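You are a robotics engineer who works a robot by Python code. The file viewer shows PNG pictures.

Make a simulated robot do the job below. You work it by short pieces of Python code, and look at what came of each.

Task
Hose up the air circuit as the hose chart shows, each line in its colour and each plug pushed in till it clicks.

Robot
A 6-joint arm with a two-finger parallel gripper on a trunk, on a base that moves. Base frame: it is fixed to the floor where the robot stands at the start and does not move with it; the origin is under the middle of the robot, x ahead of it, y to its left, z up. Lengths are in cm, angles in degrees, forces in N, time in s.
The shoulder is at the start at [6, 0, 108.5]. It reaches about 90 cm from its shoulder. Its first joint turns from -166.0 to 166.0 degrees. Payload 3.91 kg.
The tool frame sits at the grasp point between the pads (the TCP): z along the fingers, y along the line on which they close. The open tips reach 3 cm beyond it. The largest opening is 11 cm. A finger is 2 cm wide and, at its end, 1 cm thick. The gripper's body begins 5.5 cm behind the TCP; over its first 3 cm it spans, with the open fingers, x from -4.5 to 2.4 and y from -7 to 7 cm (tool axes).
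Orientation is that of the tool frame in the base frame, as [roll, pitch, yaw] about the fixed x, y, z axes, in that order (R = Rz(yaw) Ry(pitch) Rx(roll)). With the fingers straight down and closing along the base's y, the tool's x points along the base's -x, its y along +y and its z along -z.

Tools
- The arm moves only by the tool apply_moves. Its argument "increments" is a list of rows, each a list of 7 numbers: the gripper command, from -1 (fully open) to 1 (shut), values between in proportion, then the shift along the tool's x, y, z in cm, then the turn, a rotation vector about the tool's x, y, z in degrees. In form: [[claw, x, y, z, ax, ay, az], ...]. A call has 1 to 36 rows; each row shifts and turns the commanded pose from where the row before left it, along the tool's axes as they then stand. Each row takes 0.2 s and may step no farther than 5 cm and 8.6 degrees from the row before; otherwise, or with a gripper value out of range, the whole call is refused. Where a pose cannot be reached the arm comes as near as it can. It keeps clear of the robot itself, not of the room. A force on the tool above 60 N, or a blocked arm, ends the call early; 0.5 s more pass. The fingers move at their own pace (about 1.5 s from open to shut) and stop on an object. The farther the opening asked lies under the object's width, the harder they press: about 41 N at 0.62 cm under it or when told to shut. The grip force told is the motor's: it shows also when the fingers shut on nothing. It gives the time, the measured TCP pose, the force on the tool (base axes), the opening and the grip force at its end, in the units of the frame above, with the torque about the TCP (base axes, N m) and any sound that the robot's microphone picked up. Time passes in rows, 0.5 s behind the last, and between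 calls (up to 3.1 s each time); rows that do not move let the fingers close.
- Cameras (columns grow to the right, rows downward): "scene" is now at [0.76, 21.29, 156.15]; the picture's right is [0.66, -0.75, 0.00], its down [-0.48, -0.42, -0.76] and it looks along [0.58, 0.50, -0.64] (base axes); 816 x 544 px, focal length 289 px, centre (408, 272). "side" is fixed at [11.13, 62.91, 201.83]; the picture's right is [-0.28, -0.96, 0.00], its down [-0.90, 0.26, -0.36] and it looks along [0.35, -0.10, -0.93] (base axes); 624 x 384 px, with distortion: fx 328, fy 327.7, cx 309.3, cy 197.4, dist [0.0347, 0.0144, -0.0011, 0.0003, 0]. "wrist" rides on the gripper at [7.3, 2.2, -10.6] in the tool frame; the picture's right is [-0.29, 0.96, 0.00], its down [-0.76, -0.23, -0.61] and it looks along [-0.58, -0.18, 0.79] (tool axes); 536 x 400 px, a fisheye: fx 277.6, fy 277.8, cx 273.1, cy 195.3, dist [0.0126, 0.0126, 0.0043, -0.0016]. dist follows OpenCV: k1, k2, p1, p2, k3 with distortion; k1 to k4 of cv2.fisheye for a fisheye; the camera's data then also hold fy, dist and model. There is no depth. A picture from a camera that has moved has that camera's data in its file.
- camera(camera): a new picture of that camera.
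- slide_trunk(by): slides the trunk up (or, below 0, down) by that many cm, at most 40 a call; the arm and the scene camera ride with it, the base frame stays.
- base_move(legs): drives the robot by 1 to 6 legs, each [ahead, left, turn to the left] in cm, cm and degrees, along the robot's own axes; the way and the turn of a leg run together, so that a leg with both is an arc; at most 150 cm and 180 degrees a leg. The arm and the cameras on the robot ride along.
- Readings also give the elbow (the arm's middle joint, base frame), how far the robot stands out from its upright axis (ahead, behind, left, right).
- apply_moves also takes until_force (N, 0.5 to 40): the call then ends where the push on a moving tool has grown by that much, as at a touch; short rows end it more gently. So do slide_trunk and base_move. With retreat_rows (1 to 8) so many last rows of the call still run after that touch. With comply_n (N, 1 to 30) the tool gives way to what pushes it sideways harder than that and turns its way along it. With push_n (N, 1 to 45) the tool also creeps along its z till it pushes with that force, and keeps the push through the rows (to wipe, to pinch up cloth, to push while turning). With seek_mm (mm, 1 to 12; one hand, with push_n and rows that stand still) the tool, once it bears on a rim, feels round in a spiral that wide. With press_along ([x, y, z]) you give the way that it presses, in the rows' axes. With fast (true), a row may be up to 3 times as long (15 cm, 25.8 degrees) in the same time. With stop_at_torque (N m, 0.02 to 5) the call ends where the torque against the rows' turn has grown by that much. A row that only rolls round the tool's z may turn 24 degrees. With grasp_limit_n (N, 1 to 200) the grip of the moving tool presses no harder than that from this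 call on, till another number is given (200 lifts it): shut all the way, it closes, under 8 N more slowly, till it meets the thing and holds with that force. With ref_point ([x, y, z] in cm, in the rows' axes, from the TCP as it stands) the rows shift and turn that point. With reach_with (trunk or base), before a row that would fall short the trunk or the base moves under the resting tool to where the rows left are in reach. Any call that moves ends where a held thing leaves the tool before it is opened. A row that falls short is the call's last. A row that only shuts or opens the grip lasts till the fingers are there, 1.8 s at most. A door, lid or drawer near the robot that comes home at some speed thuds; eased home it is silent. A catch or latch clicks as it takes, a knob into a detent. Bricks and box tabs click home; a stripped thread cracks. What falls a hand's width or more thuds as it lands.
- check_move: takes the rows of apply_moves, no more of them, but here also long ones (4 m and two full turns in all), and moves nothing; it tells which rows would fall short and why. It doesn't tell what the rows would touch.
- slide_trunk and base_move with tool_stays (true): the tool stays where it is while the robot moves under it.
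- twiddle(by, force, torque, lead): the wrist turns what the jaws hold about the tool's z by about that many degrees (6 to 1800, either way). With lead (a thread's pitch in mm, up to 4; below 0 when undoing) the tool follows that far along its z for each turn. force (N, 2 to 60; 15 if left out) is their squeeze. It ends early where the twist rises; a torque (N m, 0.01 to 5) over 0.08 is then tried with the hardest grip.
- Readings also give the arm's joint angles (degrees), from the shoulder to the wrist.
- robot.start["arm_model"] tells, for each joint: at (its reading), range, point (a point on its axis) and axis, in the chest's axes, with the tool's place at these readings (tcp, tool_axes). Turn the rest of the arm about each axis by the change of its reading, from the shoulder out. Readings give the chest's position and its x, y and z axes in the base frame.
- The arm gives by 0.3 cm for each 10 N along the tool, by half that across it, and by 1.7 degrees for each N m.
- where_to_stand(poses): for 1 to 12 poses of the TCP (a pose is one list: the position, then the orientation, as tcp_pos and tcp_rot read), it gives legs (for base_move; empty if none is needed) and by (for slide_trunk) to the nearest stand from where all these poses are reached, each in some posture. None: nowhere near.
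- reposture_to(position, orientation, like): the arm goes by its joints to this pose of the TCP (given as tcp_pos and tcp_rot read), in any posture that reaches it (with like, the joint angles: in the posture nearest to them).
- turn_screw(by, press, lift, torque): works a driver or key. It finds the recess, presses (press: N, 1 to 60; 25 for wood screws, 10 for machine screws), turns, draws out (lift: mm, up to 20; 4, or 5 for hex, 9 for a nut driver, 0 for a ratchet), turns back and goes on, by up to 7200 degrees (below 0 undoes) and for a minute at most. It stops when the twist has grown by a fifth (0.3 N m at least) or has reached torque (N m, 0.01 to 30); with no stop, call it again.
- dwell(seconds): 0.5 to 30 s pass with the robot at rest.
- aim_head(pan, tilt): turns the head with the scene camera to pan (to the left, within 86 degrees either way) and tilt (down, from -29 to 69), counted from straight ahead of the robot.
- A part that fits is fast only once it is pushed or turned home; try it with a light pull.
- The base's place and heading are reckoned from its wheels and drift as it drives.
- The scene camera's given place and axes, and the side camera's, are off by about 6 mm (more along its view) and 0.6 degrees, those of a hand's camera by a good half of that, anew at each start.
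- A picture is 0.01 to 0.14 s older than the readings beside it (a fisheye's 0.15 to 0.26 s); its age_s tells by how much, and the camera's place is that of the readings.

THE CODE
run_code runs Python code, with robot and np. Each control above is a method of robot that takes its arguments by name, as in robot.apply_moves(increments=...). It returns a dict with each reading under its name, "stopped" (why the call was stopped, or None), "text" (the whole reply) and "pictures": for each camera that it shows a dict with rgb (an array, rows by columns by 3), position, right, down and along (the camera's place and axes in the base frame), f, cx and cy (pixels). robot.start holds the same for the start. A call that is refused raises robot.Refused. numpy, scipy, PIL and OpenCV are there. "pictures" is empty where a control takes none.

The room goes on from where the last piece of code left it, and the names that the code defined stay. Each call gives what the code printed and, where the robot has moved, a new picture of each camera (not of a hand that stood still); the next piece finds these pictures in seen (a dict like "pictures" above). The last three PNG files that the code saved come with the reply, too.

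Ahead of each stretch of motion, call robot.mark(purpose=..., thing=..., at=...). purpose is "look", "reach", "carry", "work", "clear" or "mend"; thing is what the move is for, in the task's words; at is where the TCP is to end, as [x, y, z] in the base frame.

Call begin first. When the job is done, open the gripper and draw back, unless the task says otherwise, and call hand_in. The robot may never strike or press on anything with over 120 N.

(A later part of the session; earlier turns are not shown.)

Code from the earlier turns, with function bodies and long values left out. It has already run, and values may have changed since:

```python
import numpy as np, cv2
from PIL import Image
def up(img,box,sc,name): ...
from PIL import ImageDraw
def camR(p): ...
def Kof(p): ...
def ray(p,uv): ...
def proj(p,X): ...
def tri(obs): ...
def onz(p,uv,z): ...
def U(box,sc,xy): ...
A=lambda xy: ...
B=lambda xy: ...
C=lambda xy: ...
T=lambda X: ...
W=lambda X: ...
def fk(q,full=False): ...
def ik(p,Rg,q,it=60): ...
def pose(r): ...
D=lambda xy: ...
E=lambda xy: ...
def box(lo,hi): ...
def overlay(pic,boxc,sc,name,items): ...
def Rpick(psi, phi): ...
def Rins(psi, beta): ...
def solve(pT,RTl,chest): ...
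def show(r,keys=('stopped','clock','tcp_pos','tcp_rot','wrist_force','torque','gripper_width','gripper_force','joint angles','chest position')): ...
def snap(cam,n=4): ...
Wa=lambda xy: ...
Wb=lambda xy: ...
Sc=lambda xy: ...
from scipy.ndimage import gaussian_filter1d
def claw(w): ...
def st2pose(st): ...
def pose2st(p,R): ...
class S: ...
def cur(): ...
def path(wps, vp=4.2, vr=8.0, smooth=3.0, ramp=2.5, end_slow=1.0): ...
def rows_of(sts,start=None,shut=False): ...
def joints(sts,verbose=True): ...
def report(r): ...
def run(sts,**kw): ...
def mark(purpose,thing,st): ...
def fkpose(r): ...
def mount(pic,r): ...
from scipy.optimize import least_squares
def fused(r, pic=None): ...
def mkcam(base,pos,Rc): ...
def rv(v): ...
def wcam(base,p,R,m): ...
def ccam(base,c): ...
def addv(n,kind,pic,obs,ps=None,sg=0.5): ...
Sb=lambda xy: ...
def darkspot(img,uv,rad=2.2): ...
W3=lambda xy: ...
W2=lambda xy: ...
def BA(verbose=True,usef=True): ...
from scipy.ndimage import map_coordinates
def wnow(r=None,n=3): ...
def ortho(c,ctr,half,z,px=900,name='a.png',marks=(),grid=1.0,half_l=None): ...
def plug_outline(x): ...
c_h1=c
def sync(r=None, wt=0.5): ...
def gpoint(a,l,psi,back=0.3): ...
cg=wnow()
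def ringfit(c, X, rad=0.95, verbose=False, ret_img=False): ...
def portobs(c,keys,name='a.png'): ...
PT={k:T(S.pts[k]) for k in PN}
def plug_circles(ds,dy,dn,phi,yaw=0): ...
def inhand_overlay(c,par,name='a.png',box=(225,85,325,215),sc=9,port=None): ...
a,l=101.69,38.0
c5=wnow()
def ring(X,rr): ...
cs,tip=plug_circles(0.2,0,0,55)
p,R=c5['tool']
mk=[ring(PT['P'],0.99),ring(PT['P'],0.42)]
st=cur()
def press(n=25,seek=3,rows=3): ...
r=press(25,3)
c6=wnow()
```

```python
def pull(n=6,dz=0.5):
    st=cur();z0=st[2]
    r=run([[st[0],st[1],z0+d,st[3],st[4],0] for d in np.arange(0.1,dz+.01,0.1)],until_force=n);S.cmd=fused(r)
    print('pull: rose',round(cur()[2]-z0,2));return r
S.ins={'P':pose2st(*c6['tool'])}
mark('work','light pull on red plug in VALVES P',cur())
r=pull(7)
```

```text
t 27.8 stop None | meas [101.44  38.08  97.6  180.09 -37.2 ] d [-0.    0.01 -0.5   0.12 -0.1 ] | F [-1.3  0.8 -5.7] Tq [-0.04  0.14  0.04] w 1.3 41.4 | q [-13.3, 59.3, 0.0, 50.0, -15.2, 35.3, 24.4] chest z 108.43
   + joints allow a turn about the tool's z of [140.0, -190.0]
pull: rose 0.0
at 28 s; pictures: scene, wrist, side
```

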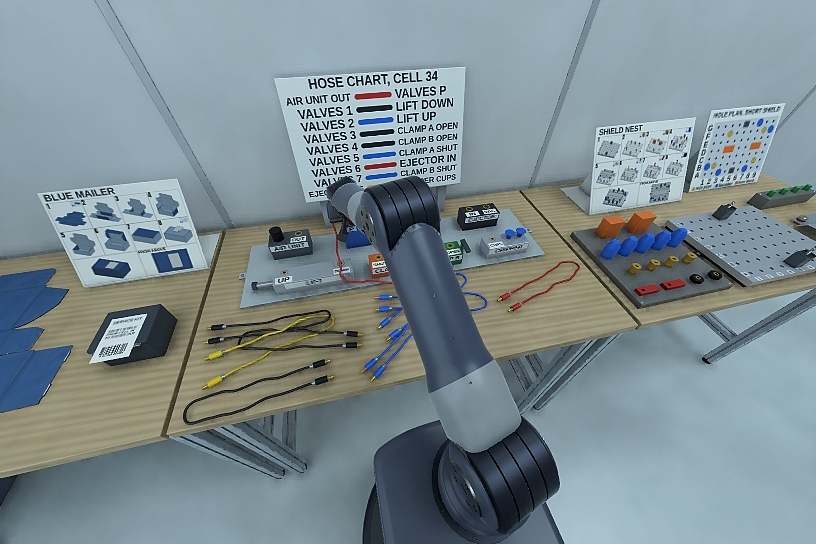

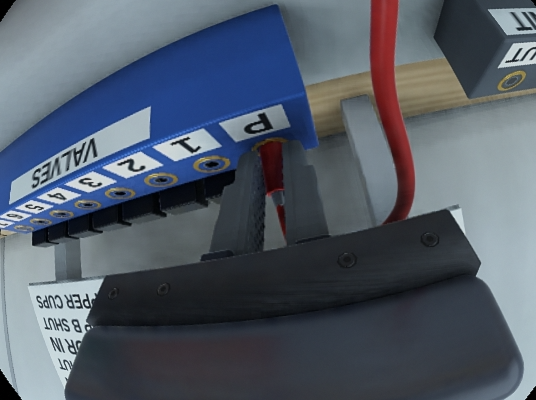

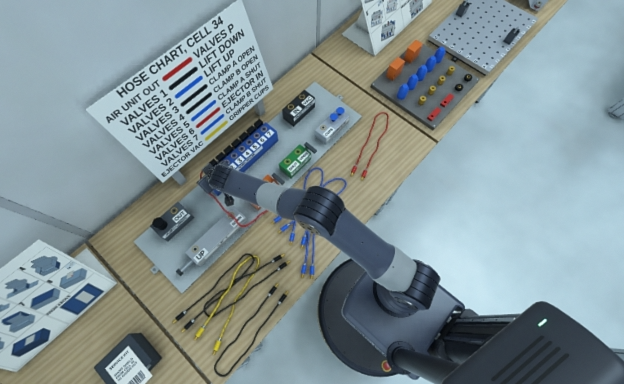

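```python
S.cmd=(S.cmd[0]+[0,0,0.5],S.cmd[1])
def leave(w=2.5,back=4.0,up_=4.0):
    st=cur();d=np.array([np.cos(np.radians(st[3])),np.sin(np.radians(st[3]))])
    return [st[0]+d[0]*back,st[1]+d[1]*back,st[2]+up_,st[3],st[4],w]
def release(w=2.5):
    st=cur();return run([list(st)+[w]])
mark('clear','red plug in VALVES P',leave())
release()
wps=[leave(),[88,31,111,195,-12,2.8],[76,22,106,222,28,3.0]]
sts=path(wps,smooth=1.5);joints(sts)
mark('reach','red hose, second plug',sts[-1])
r=run(np.vstack([sts,sts[-1:]]))
c7=wnow();up(c7['rgb'],(0,0,536,400),2.5,'a.png');up(snap('side')['rgb'],(170,110,380,300),6,'b.png');up(snap('scene')['rgb'],(260,170,520,390),5,'c.png')
```

```text
t 29.2 stop None | meas [101.61  38.26  97.96 180.17 -37.6 ] d [ 0.17  0.18 -0.14  0.08 -0.4 ] | F [-0.5 -0.2 -0.3] Tq [ 0.03 -0.01  0.01] w 2.54 0.1 | q [-13.4, 59.1, 0.0, 49.7, -15.6, 35.5, 24.6] chest z 108.44
   + joints allow a turn about the tool's z of [140.0, -190.0]
n 14 qend [ -5.  44.  58. -16. 101. -35.] min [-14.  41.  50. -16.  36. -35.] max [ -4.  59.  60.   2. 101.  25.] maxstep [ 2.  5.  5.  7. 11. 10.] err 0.01
t 32.4 stop None | meas [ 76.11  22.15 105.77 222.22  27.8 ] d [ 0.11  0.15 -0.23  0.22 -0.2 ] | F [ 0.1  0.  -0.3] Tq [0.02 0.02 0.03] w 2.92 0.1 | q [-5.2, 44.2, 0.0, 58.5, -16.2, 100.0, -35.1] chest z 108.44
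   + joints allow a turn about the tool's z of [200.0, -130.0]
at 32 s; pictures: scene, wrist, side, a.png, b.png, c.png
```

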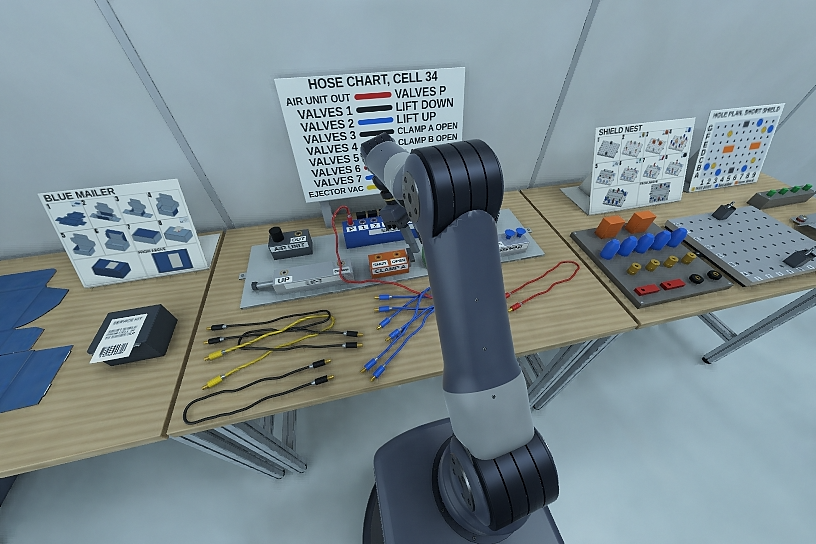

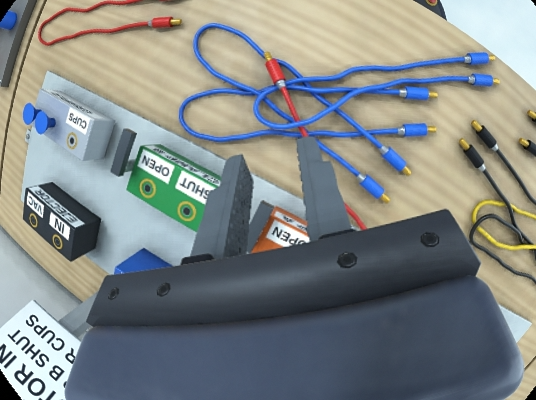

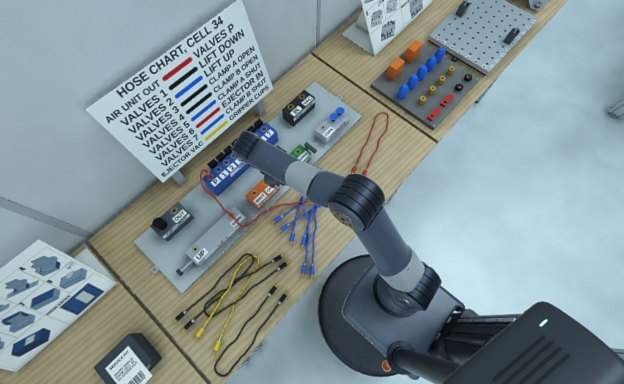

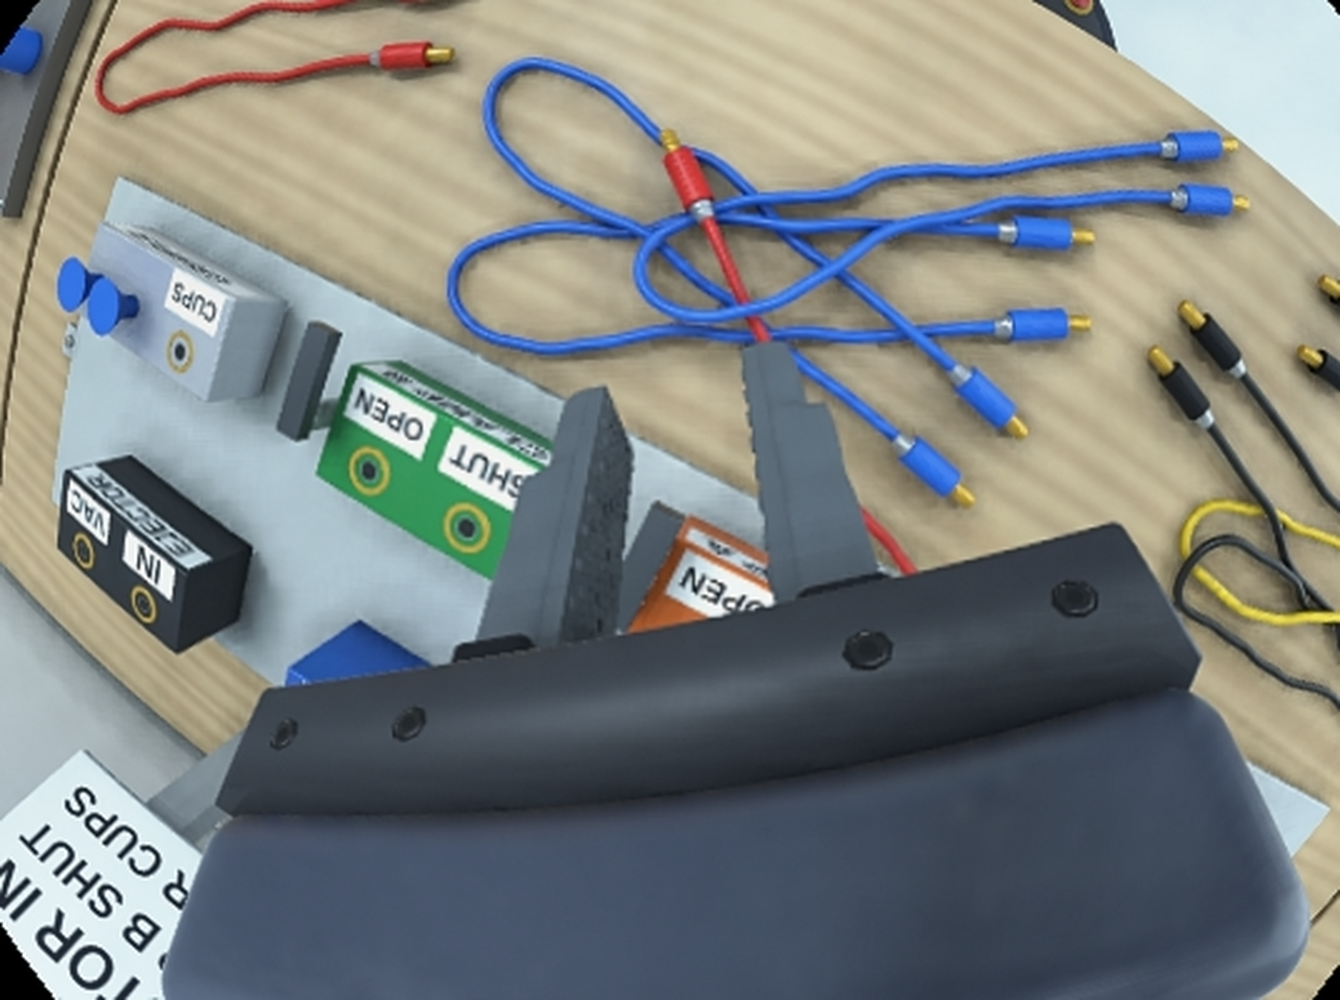

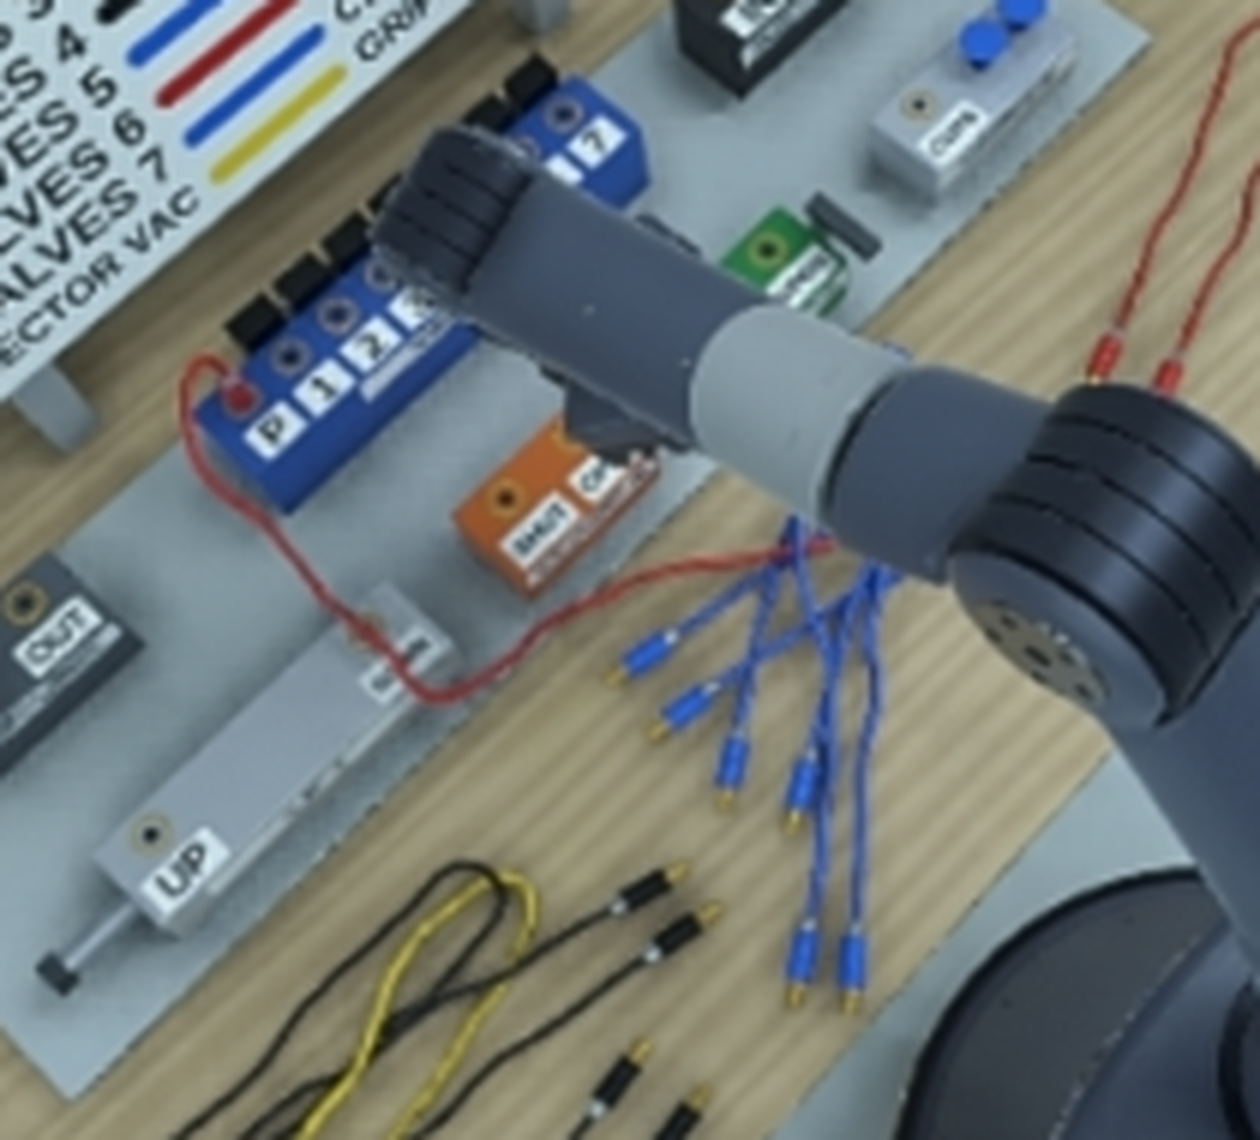

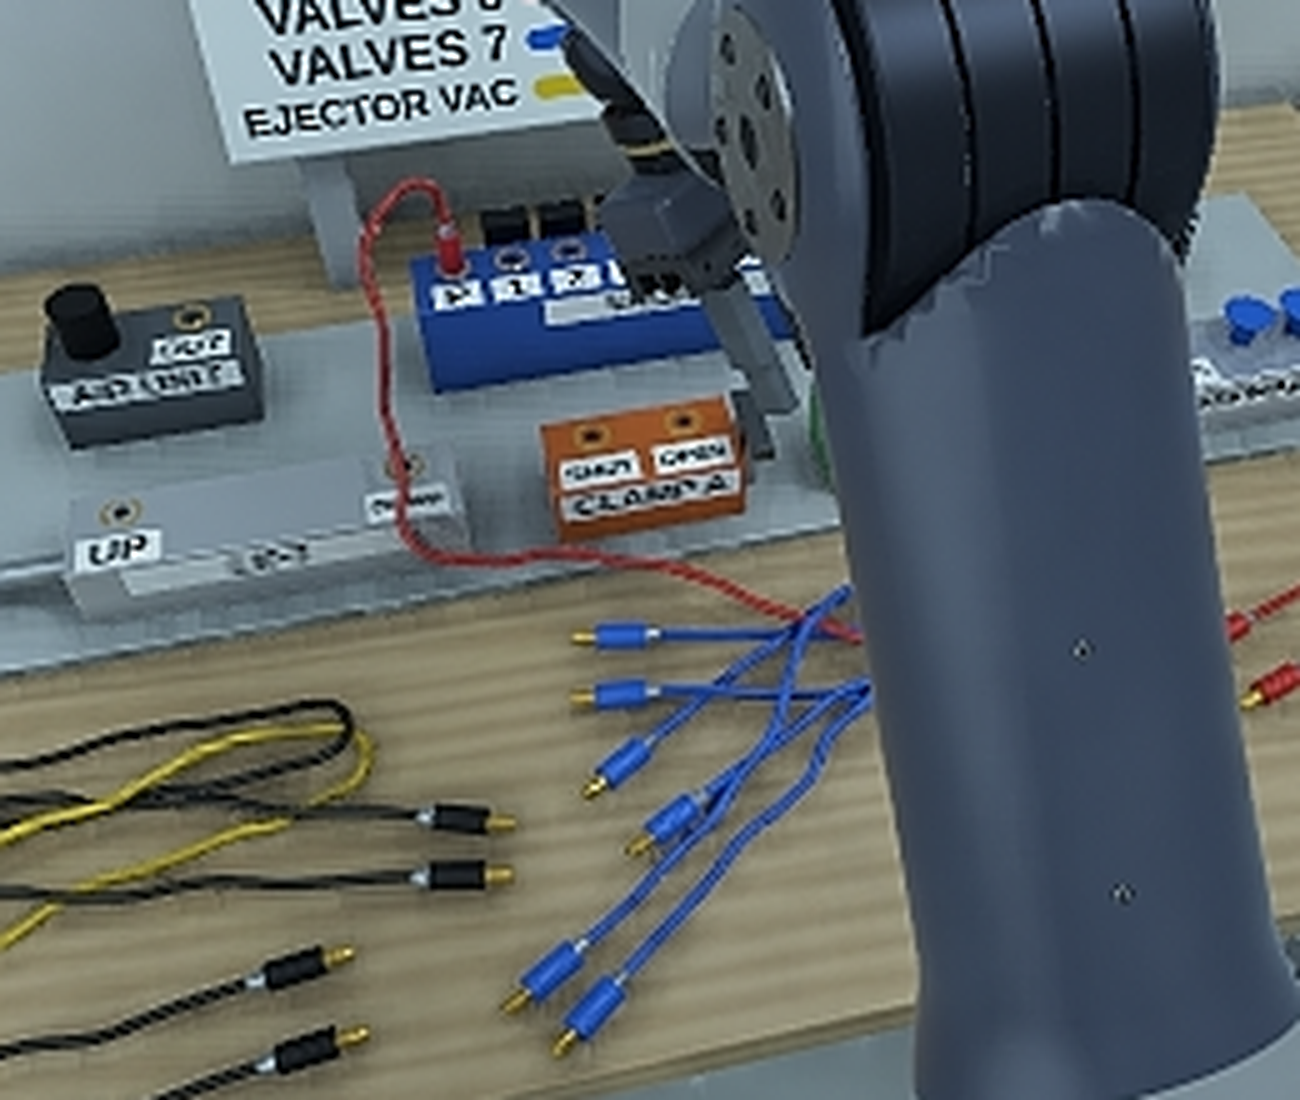

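```python
ob7=portobs(c7,['CUPS','BO','BS','IN','VAC'],name=None);print(ob7)
ortho(c7,(65,22),16,89.0,px=1500,half_l=22,grid=2,name='a.png')
ortho(c7,(69,17),7,89.5,px=1100,grid=1,name='b.png')
```

```text
CUPS [ 71.4 140.3] [-0.07 -0.36] 27.4 0.98
BO [147.  187.9] [-0.21  0.06] 39.7 0.97
BS [186.1 210.8] [-0.24  0.06] 44.9 0.98
IN [ 56.9 241.4] [-0.2   0.16] 20.6 0.97
VAC [ 33.  219.9] [-0.14  0.08] 15.4 0.95
{'CUPS': array([ 71.42771519, 140.34311722]), 'BO': array([147.04051897, 187.92241024]), 'BS': array([186.06249075, 210.8383626 ]), 'IN': array([ 56.90380459, 241.38105249]), 'VAC': array([ 32.98447286, 219.92760619])}
at 32 s; pictures: a.png, b.png
```

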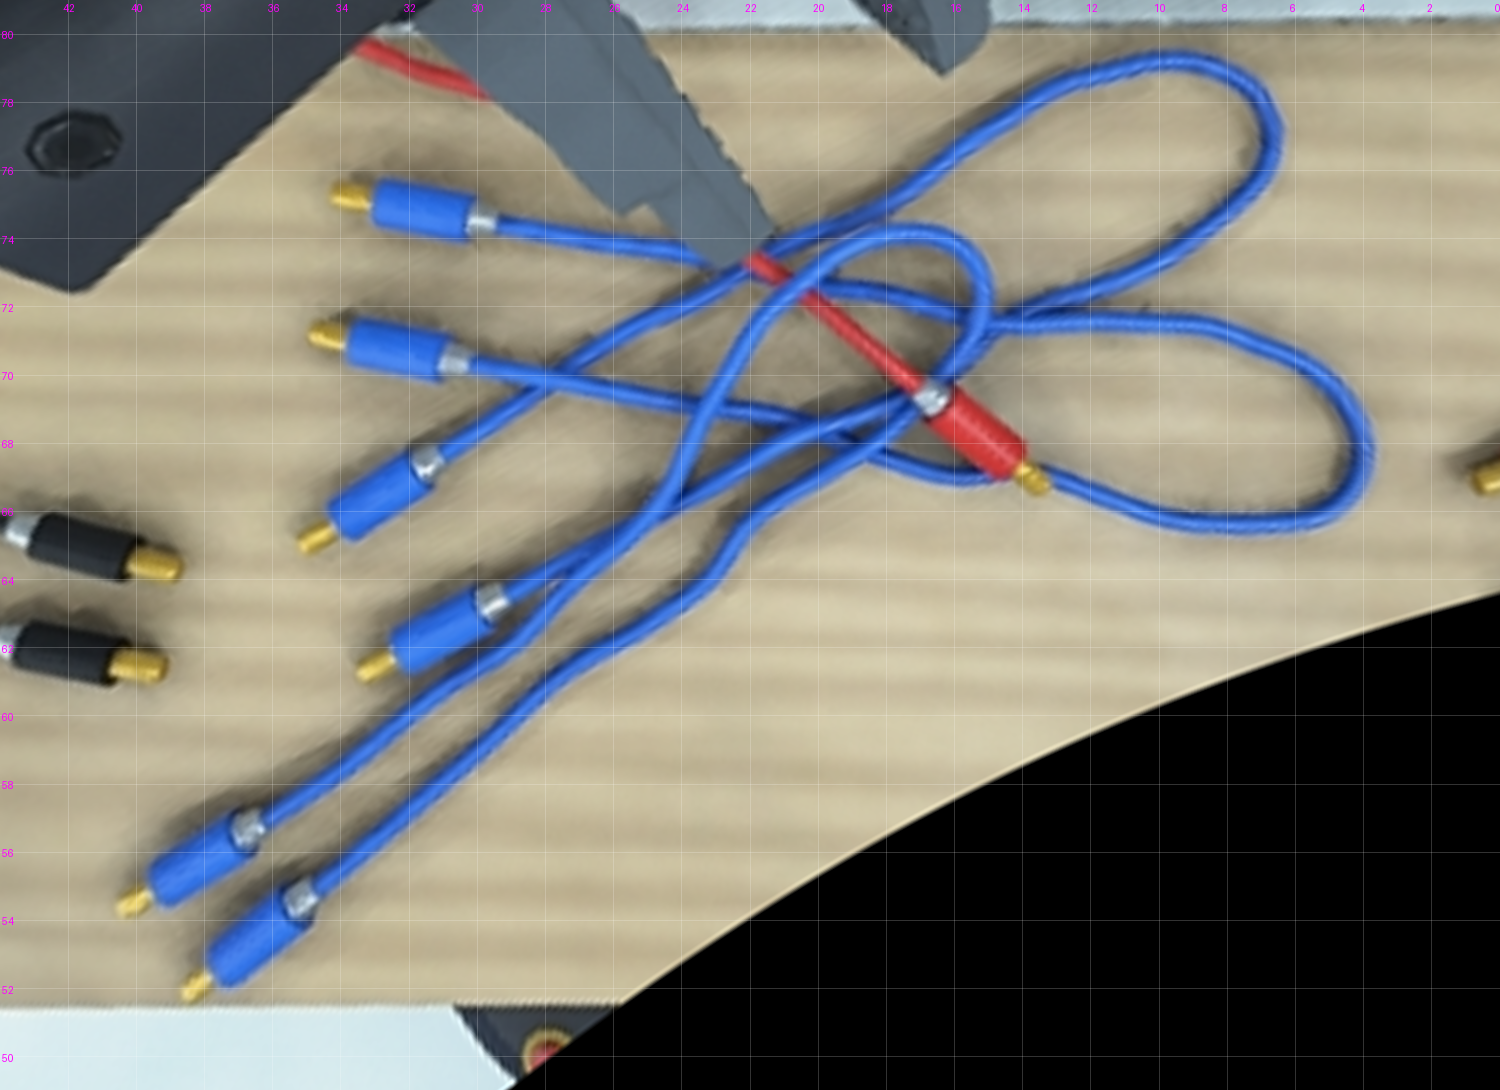

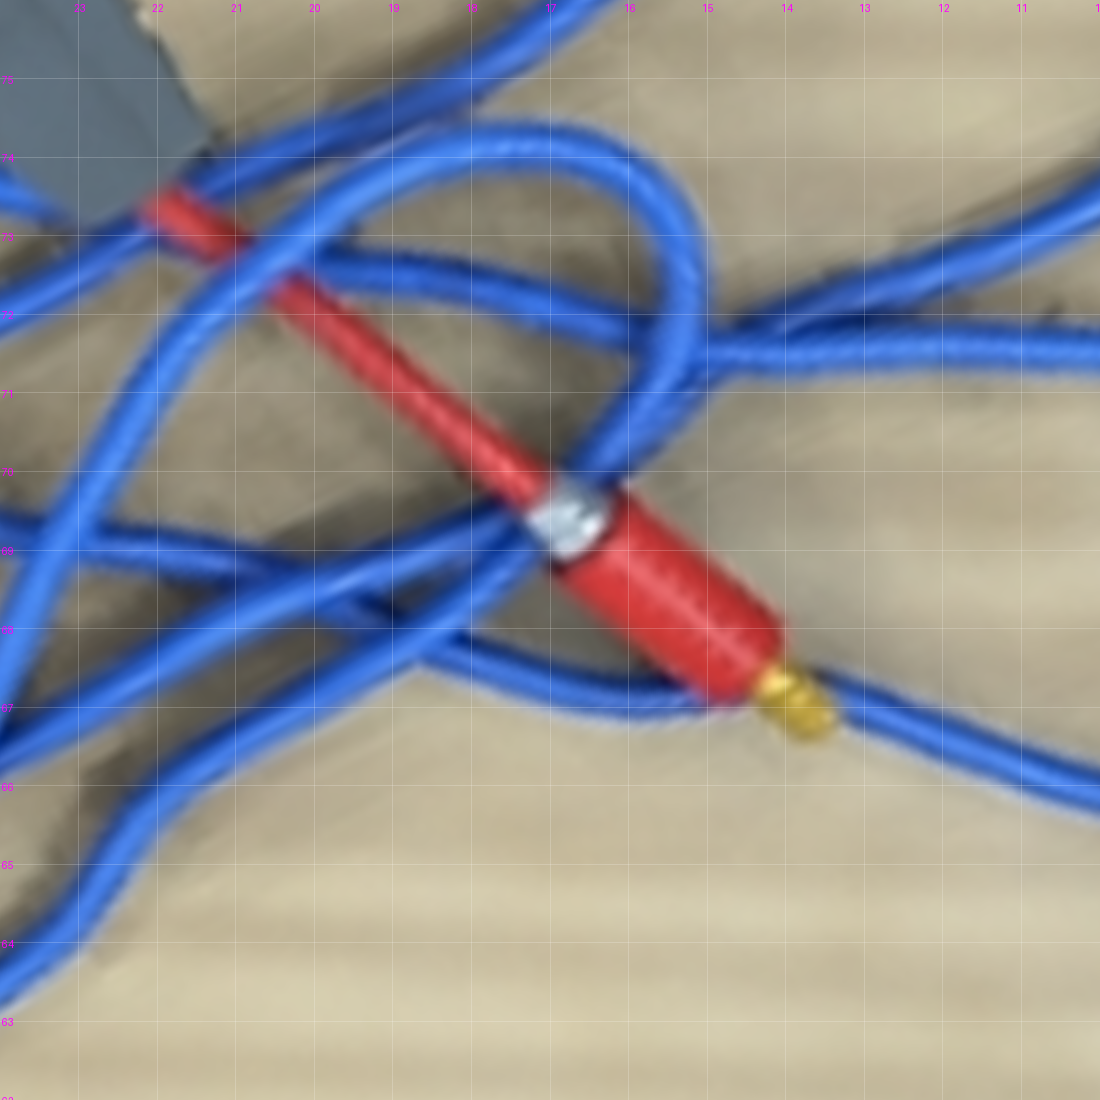

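```python
ob7.pop('CUPS');addv('w7','wrist',c7['raw'],ob7,c7['tool'],sg=0.3)
for phi in (55,50,45,40):
    print(phi,end=' ');joints(path([[69.5,16.8,95,230,phi,2.8],[68.6,15.6,89.6,230,phi,2.8]],smooth=1))
```

```text
55 n 7 qend [ -7.  61.  73. -33.  92. -29.] min [ -7.  44.  58. -33.  92. -35.] max [ -5.  61.  73. -16. 101. -29.] maxstep [1. 4. 4. 5. 3. 2.] err 0.0
50 n 7 qend [ -6.  58.  76. -31.  88. -29.] min [ -7.  44.  58. -31.  88. -35.] max [ -5.  58.  76. -16. 100. -29.] maxstep [1. 3. 5. 4. 3. 2.] err 0.01
45 n 7 qend [ -5.  55.  79. -30.  83. -30.] min [ -6.  44.  58. -30.  83. -35.] max [ -5.  55.  79. -16. 100. -30.] maxstep [1. 3. 5. 4. 4. 2.] err 0.01
40 n 7 qend [ -3.  53.  81. -28.  78. -32.] min [ -5.  44.  58. -28.  78. -36.] max [ -3.  53.  81. -16. 100. -32.] maxstep [1. 3. 6. 3. 5. 2.] err 0.0
at 32 s; pictures: none, as the robot has not moved
```

```python
sync(wt=0.5)
sts=path([[71.2,18.7,94,230,50,2.9]]);r=run(np.vstack([sts,sts[-1:]]))
c8=wnow();up(c8['rgb'],(210,70,350,220),8,'a.png');up(c7['rgb'],(245,40,305,105),16,'b.png');up(snap('side')['rgb'],(280,160,360,240),12,'c.png')
```

```text
t 34.1 stop None | meas [ 71.34  18.7   93.94 229.83  50.  ] d [ 0.14 -0.   -0.06 -0.17  0.  ] | F [ 0.6 -0.3 -0.4] Tq [-0.01 -0.01  0.  ] w 2.92 0.0 | q [-8.3, 56.9, 0.0, 67.9, -29.7, 96.5, -32.1] chest z 108.44
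   + joints allow a turn about the tool's z of [200.0, -140.0]
at 34 s; pictures: scene, wrist, side, a.png, b.png, c.png
```

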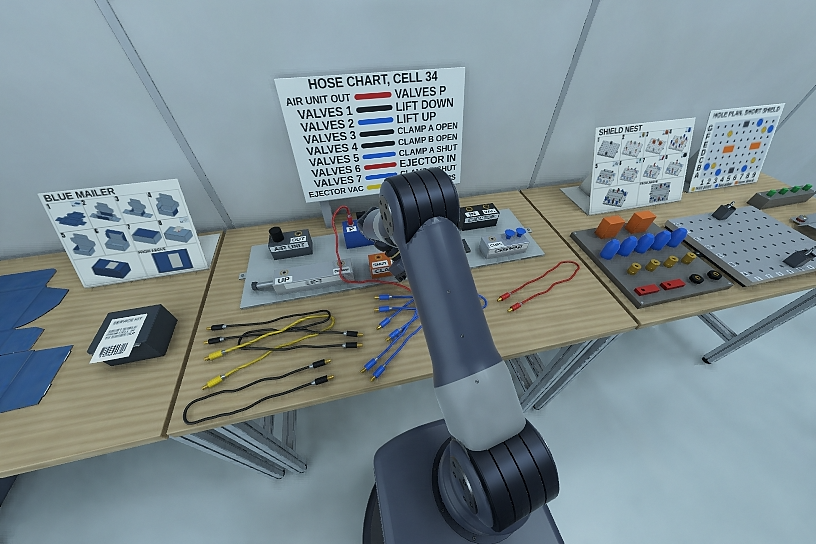

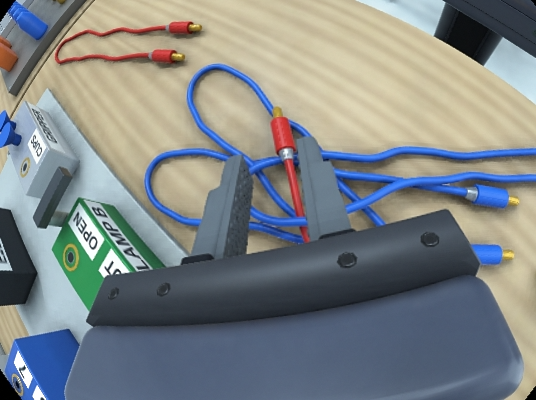

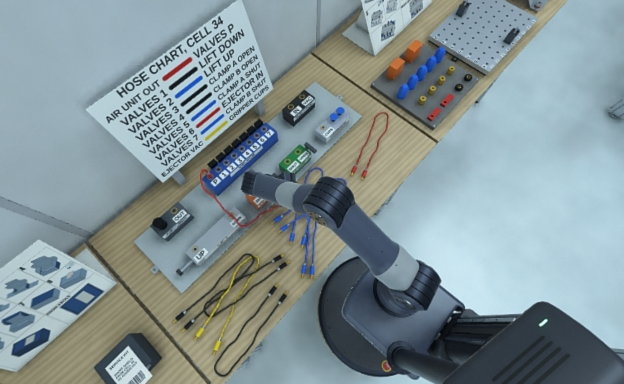

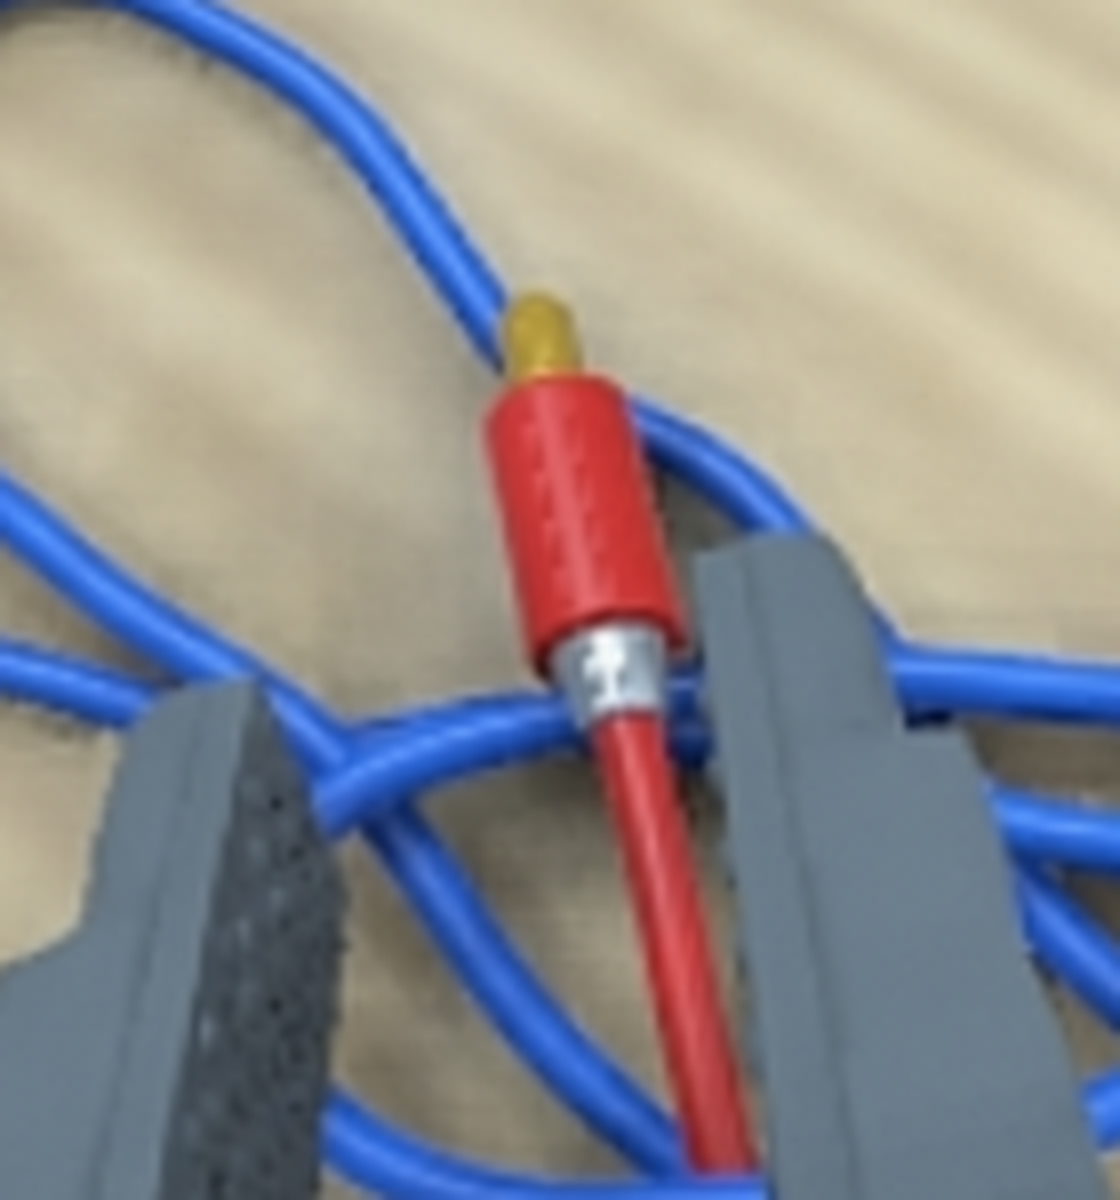

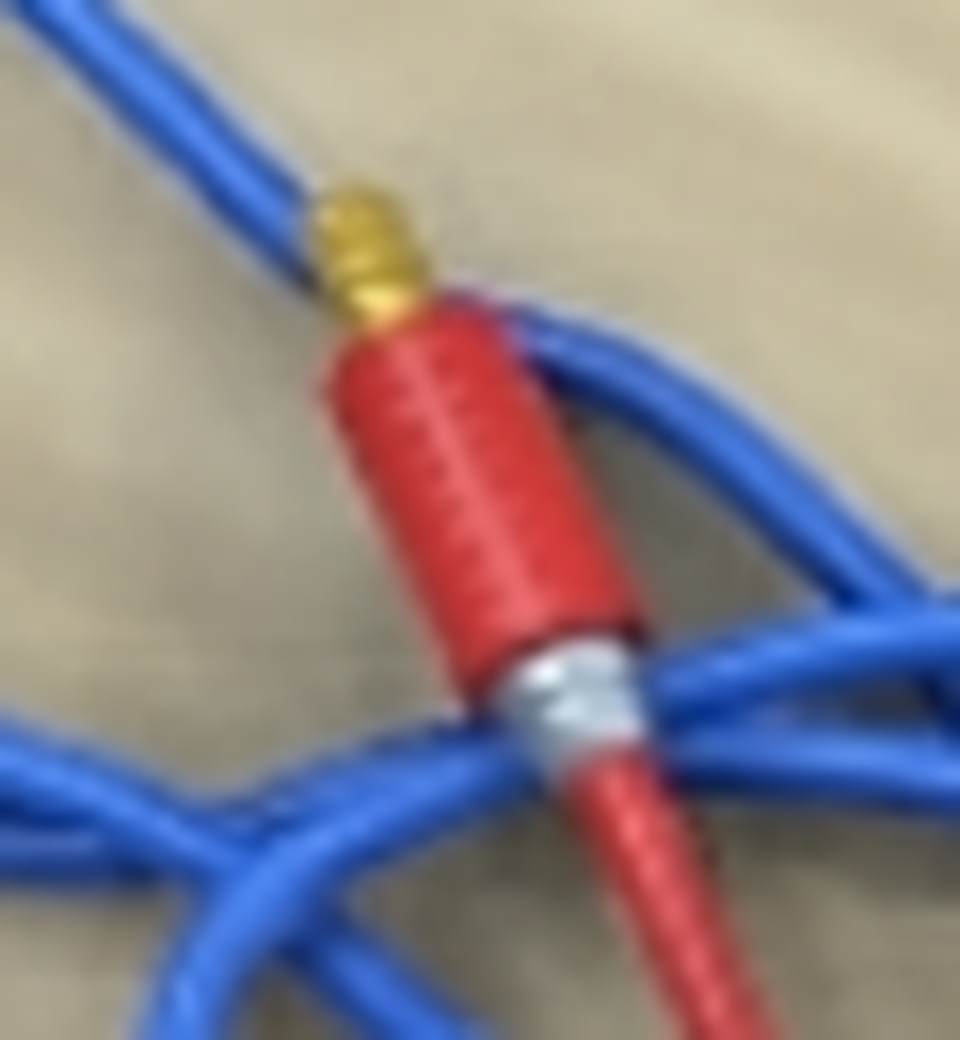

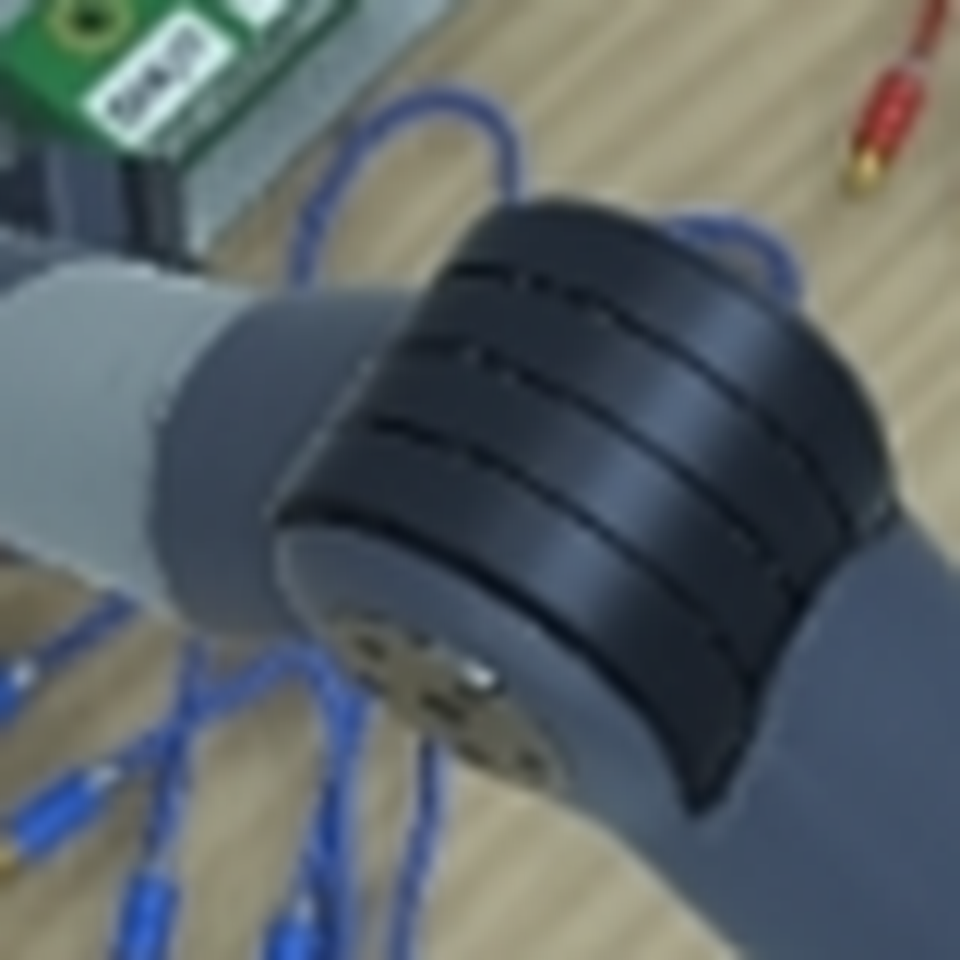

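```python
from scipy.ndimage import gaussian_filter
DIM=dict(LB=2.8,RB=0.72,LT=1.4,RT=0.38,LF=0.8,RF0=0.55,RF1=0.36)
def model_pts(cpos,ctr,d,D=DIM):
    v=cpos-ctr;vp=v-(v@d)*d;dist=np.linalg.norm(vp);e1=vp/dist;e2=np.cross(d,e1);P=[];Tn=[];K=[]
    def side(s0,s1,r0,r1,n,k):
        for sg in(1,-1):
            for t in np.linspace(0,1,n):
                rr=r0+(r1-r0)*t;ca=rr/dist;m=e1*ca+sg*e2*np.sqrt(1-ca*ca);P.append(ctr+d*(s0+(s1-s0)*t)+rr*m);Tn.append(d*(s1-s0)+m*(r1-r0));K.append(k)
    def arc(s_,rr,n,k,lim=65):
        for t in np.radians(np.linspace(-lim,lim,n)):P.append(ctr+d*s_+rr*(np.cos(t)*e1+np.sin(t)*e2));Tn.append(-np.sin(t)*e1+np.cos(t)*e2);K.append(k)
    h=D['LB']/2
    side(-h+.2,h-.2,D['RB'],D['RB'],14,'body');arc(h,D['RB'],9,'front');arc(-h,D['RB'],7,'rear',40)
    side(h+.5,h+D['LT']-.4,D['RT'],D['RT'],5,'tip');arc(-h-D['LF'],D['RF1'],3,'fer',35)
    # rounded end
    vv=v/np.linalg.norm(v);u1=d-(d@vv)*vv;u1/=np.linalg.norm(u1);u2=np.cross(vv,u1)
    for t in np.radians([-35,-17,0,17,35]):P.append(ctr+d*(h+D['LT']-D['RT'])+D['RT']*(np.cos(t)*u1+np.sin(t)*u2));Tn.append(-np.sin(t)*u1+np.cos(t)*u2);K.append('end')
    Tn=np.array(Tn);return np.array(P),Tn/np.linalg.norm(Tn,axis=1)[:,None],np.array(K)
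def occl_mask(c,w):
    ct=wcam(c['raw'],np.zeros(3),np.eye(3),S.m);m=np.zeros(c['rgb'].shape[:2],np.uint8)
    for sg in(1,-1):
        for lo,hi in [((-1,w/2,-5.5),(1,w/2+1,2.85)),((-1,w/2,-5.5),(1.1,w/2+1.35,0.7))]:
            q,_=box(lo,hi);q[:,1]*=sg
            if sg<0 and w<1.8: q=q[q[:,0]>0]
            cv2.fillConvexPoly(m,cv2.convexHull(proj(ct,q).round().astype(np.int32)),1)
    cv2.fillPoly(m,[np.array([[80,325],[104,275],[445,208],[480,260],[536,300],[536,400],[60,400]])],1)
    return cv2.dilate(m,np.ones((3,3),np.uint8))
def edge_obs(c,ctr,d,D,rng,mask):
    P,Tn,K=model_pts(c['position'],ctr,d,D);uv=proj(c,P);t=proj(c,P+0.02*Tn)-uv;t/=np.linalg.norm(t,axis=1)[:,None];n=np.c_[-t[:,1],t[:,0]]
    if 'sm' not in c:c['sm']=gaussian_filter(c['rgb'].astype(float),(0.5,0.5,0))
    o=np.arange(-rng-0.5,rng+0.51,0.1);q=uv[:,None]+n[:,None]*o[None,:,None]
    col=np.stack([map_coordinates(c['sm'][...,i],[q[...,1],q[...,0]],order=3,mode='nearest') for i in range(3)],-1)
    g=np.linalg.norm(col[:,10:]-col[:,:-10],axis=2);oo=o[5:-5];i=(g*np.exp(-0.25*(oo/rng)**2)).argmax(1)
    i=np.array([max(0,j-4)+g[a,max(0,j-4):j+5].argmax() for a,j in enumerate(i)])
    ok=(i>0)&(i<len(oo)-1)&(g[np.arange(len(i)),i]>10)
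    if mask is not None:ui=np.clip(uv.round().astype(int),0,[mask.shape[1]-1,mask.shape[0]-1]);ok&=mask[ui[:,1],ui[:,0]]==0
    return uv+n*oo[i][:,None],n,ok,K
def dirv(psi,pit):return W([np.cos(np.radians(pit))*np.cos(np.radians(psi)),np.cos(np.radians(pit))*np.sin(np.radians(psi)),np.sin(np.radians(pit))])
def fitgen(cs,masks,f,x0,sig,name='a.png',free=(),rngs=(4,2.5,1.5,1.2)):
    x0=np.array(x0,float);sig=np.array(sig,float);n=len(x0);nv=len(cs)
    x=np.r_[x0,[DIM[k] for k in free],np.zeros(3*(nv-1))]
    def un(x):
        D=dict(DIM);D.update(zip(free,x[n:n+len(free)]));ctr,d=f(x[:n]);off=np.r_[np.zeros(3),x[n+len(free):]].reshape(-1,3);return ctr,d,D,off
    for rng in rngs:
        ctr,d,D,off=un(x);ob=[edge_obs(c,ctr+o,d,D,rng,m) for c,m,o in zip(cs,masks,off)]
        def res(x):
            ctr,d,D,off=un(x);o=[(x[:n]-x0)/sig,off.ravel()/0.09,(x[n:n+len(free)]-[DIM[k] for k in free])/0.3]
            for c,(uv,nn,ok,K),of in zip(cs,ob,off):o.append((((proj(c,model_pts(c['position'],ctr+of,d,D)[0])-uv)*nn).sum(1)/0.4)[ok])
            return np.concatenate(o)
        sol=least_squares(res,x,loss='cauchy',f_scale=1.5 if rng<2 else 4,x_scale='jac');x=sol.x
    ctr,d,D,off=un(x);sd=np.sqrt(np.diag(np.linalg.pinv(sol.jac.T@sol.jac)));ims=[]
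    for c,(uv,nn,ok,K),of in zip(cs,ob,off):
        pm=proj(c,model_pts(c['position'],ctr+of,d,D)[0]);m=(pm.max(0)+pm.min(0))/2;h=int(np.abs(pm-m).max()+14);x0_,y0_=int(m[0]-h),int(m[1]-h);k=700/(2*h)
        im=Image.fromarray(c['rgb']).crop((x0_,y0_,x0_+2*h,y0_+2*h)).resize((700,700),Image.BICUBIC);dr=ImageDraw.Draw(im)
        for a,b,o in zip(pm,uv,ok):
            a=(a-[x0_,y0_]+.5)*k;b=(b-[x0_,y0_]+.5)*k;dr.ellipse([a[0]-2,a[1]-2,a[0]+2,a[1]+2],fill='lime' if o else 'grey')
            if o:dr.line([tuple(a),tuple(b)],fill='magenta',width=2)
        ims.append(np.array(im))
    if name:Image.fromarray(np.hstack(ims)).save(name)
    print('fit',x[:n+len(free)].round(3),'+-',sd[:n+len(free)].round(3),'pts',[int(o[2].sum()) for o in ob],'med',np.median(np.abs(sol.fun)).round(2));return x[:n+len(free)]
def fitplug(cs,ws,x0,sig=(2,2,0.1,15,1),**kw):
    return fitgen(cs,[occl_mask(c,w) if w is not None else None for c,w in zip(cs,ws)],lambda x:(W(x[:3]),dirv(x[3],x[4])),x0,sig,**kw)
def recam(c):
    d=wcam(c['raw'],*c['tool'],S.m);d['tool']=c['tool'];d['raw']=c['raw'];return d
cg=recam(cg)
x=fitplug([cg],[2.3],[59.2,-8.3,88.8,261.5,0],(2,2,0.01,15,0.1),free=('LB','RB','LT','RT','LF'),name='a.png')
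x=fitplug([cg],[2.3],[55.8,-7.25,88.8,262,0],(2,2,0.01,15,0.1),free=('LB','RB','LT','RT','LF'),name='b.png')
```

```text
code28:9: RuntimeWarning: invalid value encountered in sqrt
  rr=r0+(r1-r0)*t;ca=rr/dist;m=e1*ca+sg*e2*np.sqrt(1-ca*ca);P.append(ctr+d*(s0+(s1-s0)*t)+rr*m);Tn.append(d*(s1-s0)+m*(r1-r0));K.append(k)
fit [ 59.09   -8.069  88.8   264.054  -0.      2.83    0.742   1.52    0.225   0.694] +- [0.01  0.014 0.01  0.369 0.1   0.021 0.011 0.029 0.011 0.026] pts [47] med 0.68
fit [ 55.712  -7.016  88.8   264.905   0.002   2.795   0.737   1.508   0.255   0.724] +- [0.007 0.01  0.01  0.254 0.1   0.017 0.007 0.021 0.009 0.02 ] pts [57] med 0.49
at 34 s; pictures: a.png, b.png
```

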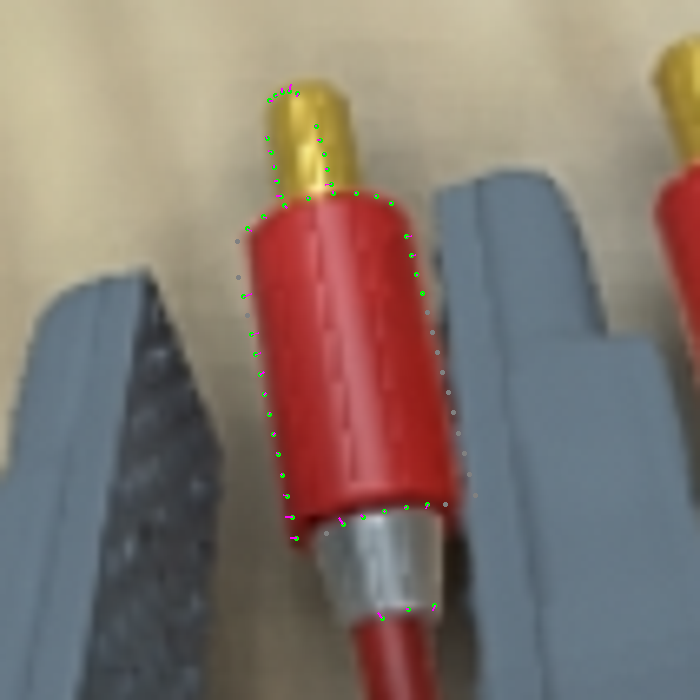

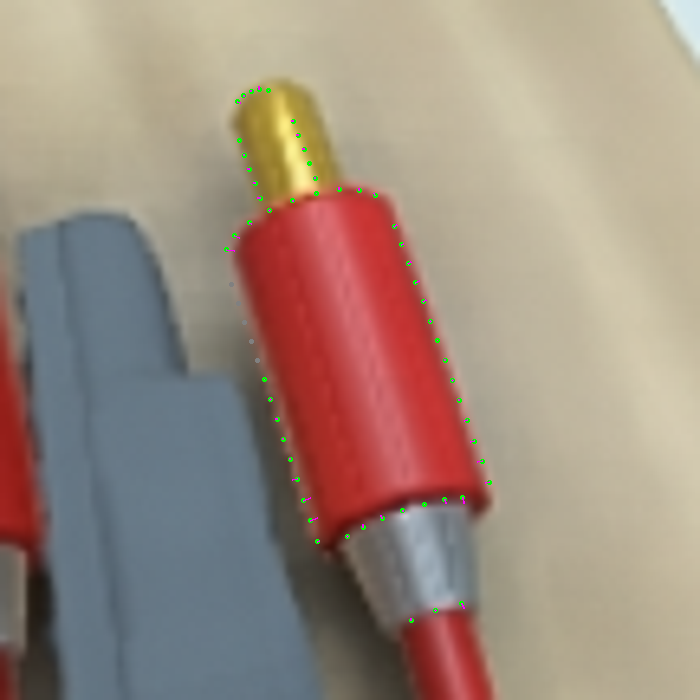

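```python
S.col='red'
def feat(col,k):
    R_,G_,B_=col[...,0],col[...,1],col[...,2];L=col.mean(-1)+25
    return {'red':(R_-(G_+B_)/2)/L*100,'blue':(B_-(R_+G_)/2)/L*100,'yellow':((R_+G_)/2-B_)/L*100,'black':-np.log(L+30)*100,'brass':((R_+G_)/2-B_)/L*100}[k]
def edge_obs(c,ctr,d,D,rng,mask):
    P,Tn,K=model_pts(c['position'],ctr,d,D);uv=proj(c,P);t=proj(c,P+0.02*Tn)-uv;t/=np.linalg.norm(t,axis=1)[:,None];n=np.c_[-t[:,1],t[:,0]]
    h=D['LB']/2;sP=(P-ctr)@d
    inner=np.where(np.isin(K,['body','tip'])[:,None],ctr+np.outer(sP,d),np.where((K=='end')[:,None],ctr+d*(h+D['LT']-D['RT']),np.where((K=='front')[:,None],P-0.3*d,np.where((K=='rear')[:,None],P+0.3*d,P-0.3*d))))
    n*=np.sign(((uv-proj(c,inner))*n).sum(1))[:,None]
    if 'sm' not in c:c['sm']=gaussian_filter(c['rgb'].astype(float),(0.5,0.5,0))
    o=np.arange(-rng-0.6,rng+0.61,0.1);q=uv[:,None]+n[:,None]*o[None,:,None]
    col=np.stack([map_coordinates(c['sm'][...,i],[q[...,1],q[...,0]],order=1,mode='nearest') for i in range(3)],-1)
    F=np.where(np.isin(K,['tip','end'])[:,None],feat(col,'brass'),feat(col,S.col))
    g=F[:,:-12]-F[:,12:];g=gaussian_filter1d(g,3,axis=1,mode='nearest');oo=o[6:-6];i=(g*np.exp(-0.25*(oo/rng)**2)).argmax(1)
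    i=np.array([max(0,j-4)+g[a,max(0,j-4):j+5].argmax() for a,j in enumerate(i)])
    ok=(i>0)&(i<len(oo)-1)&(g[np.arange(len(i)),i]>4)
    if mask is not None:ui=np.clip(uv.round().astype(int),0,[mask.shape[1]-1,mask.shape[0]-1]);ok&=mask[ui[:,1],ui[:,0]]==0
    return uv+n*oo[i][:,None],n,ok,K
x=fitplug([cg],[2.3],[59.2,-8.3,88.8,261.5,0],(2,2,0.01,15,0.1),free=('LB','RB','LT','RT','LF'),name='a.png')
x=fitplug([cg],[2.3],[55.8,-7.25,88.8,262,0],(2,2,0.01,15,0.1),free=('LB','RB','LT','RT','LF'),name='b.png')
ch=recam(c_h1)
x=fitplug([cg,ch],[2.3,2.4],[59.2,-8.2,88.8,261.5,0],(2,2,1,15,0.1),free=('LB','RB','LT','RT','LF'),name='c.png')
```

```text
fit [ 59.093  -8.126  88.8   260.016  -0.005   2.775   0.678   1.507   0.346   0.808] +- [0.007 0.011 0.01  0.242 0.1   0.017 0.007 0.021 0.008 0.018] pts [52] med 0.22
fit [ 55.676  -7.05   88.8   262.926  -0.002   2.764   0.678   1.483   0.35    0.813] +- [0.004 0.008 0.01  0.175 0.1   0.014 0.004 0.018 0.007 0.018] pts [62] med 0.2
fit [ 59.076  -8.053  88.957 260.245  -0.006   2.742   0.671   1.489   0.348   0.799] +- [0.028 0.14  0.308 0.24  0.1   0.06  0.017 0.038 0.011 0.02 ] pts [52, 31] med 0.27
at 34 s; pictures: a.png, b.png, c.png
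```

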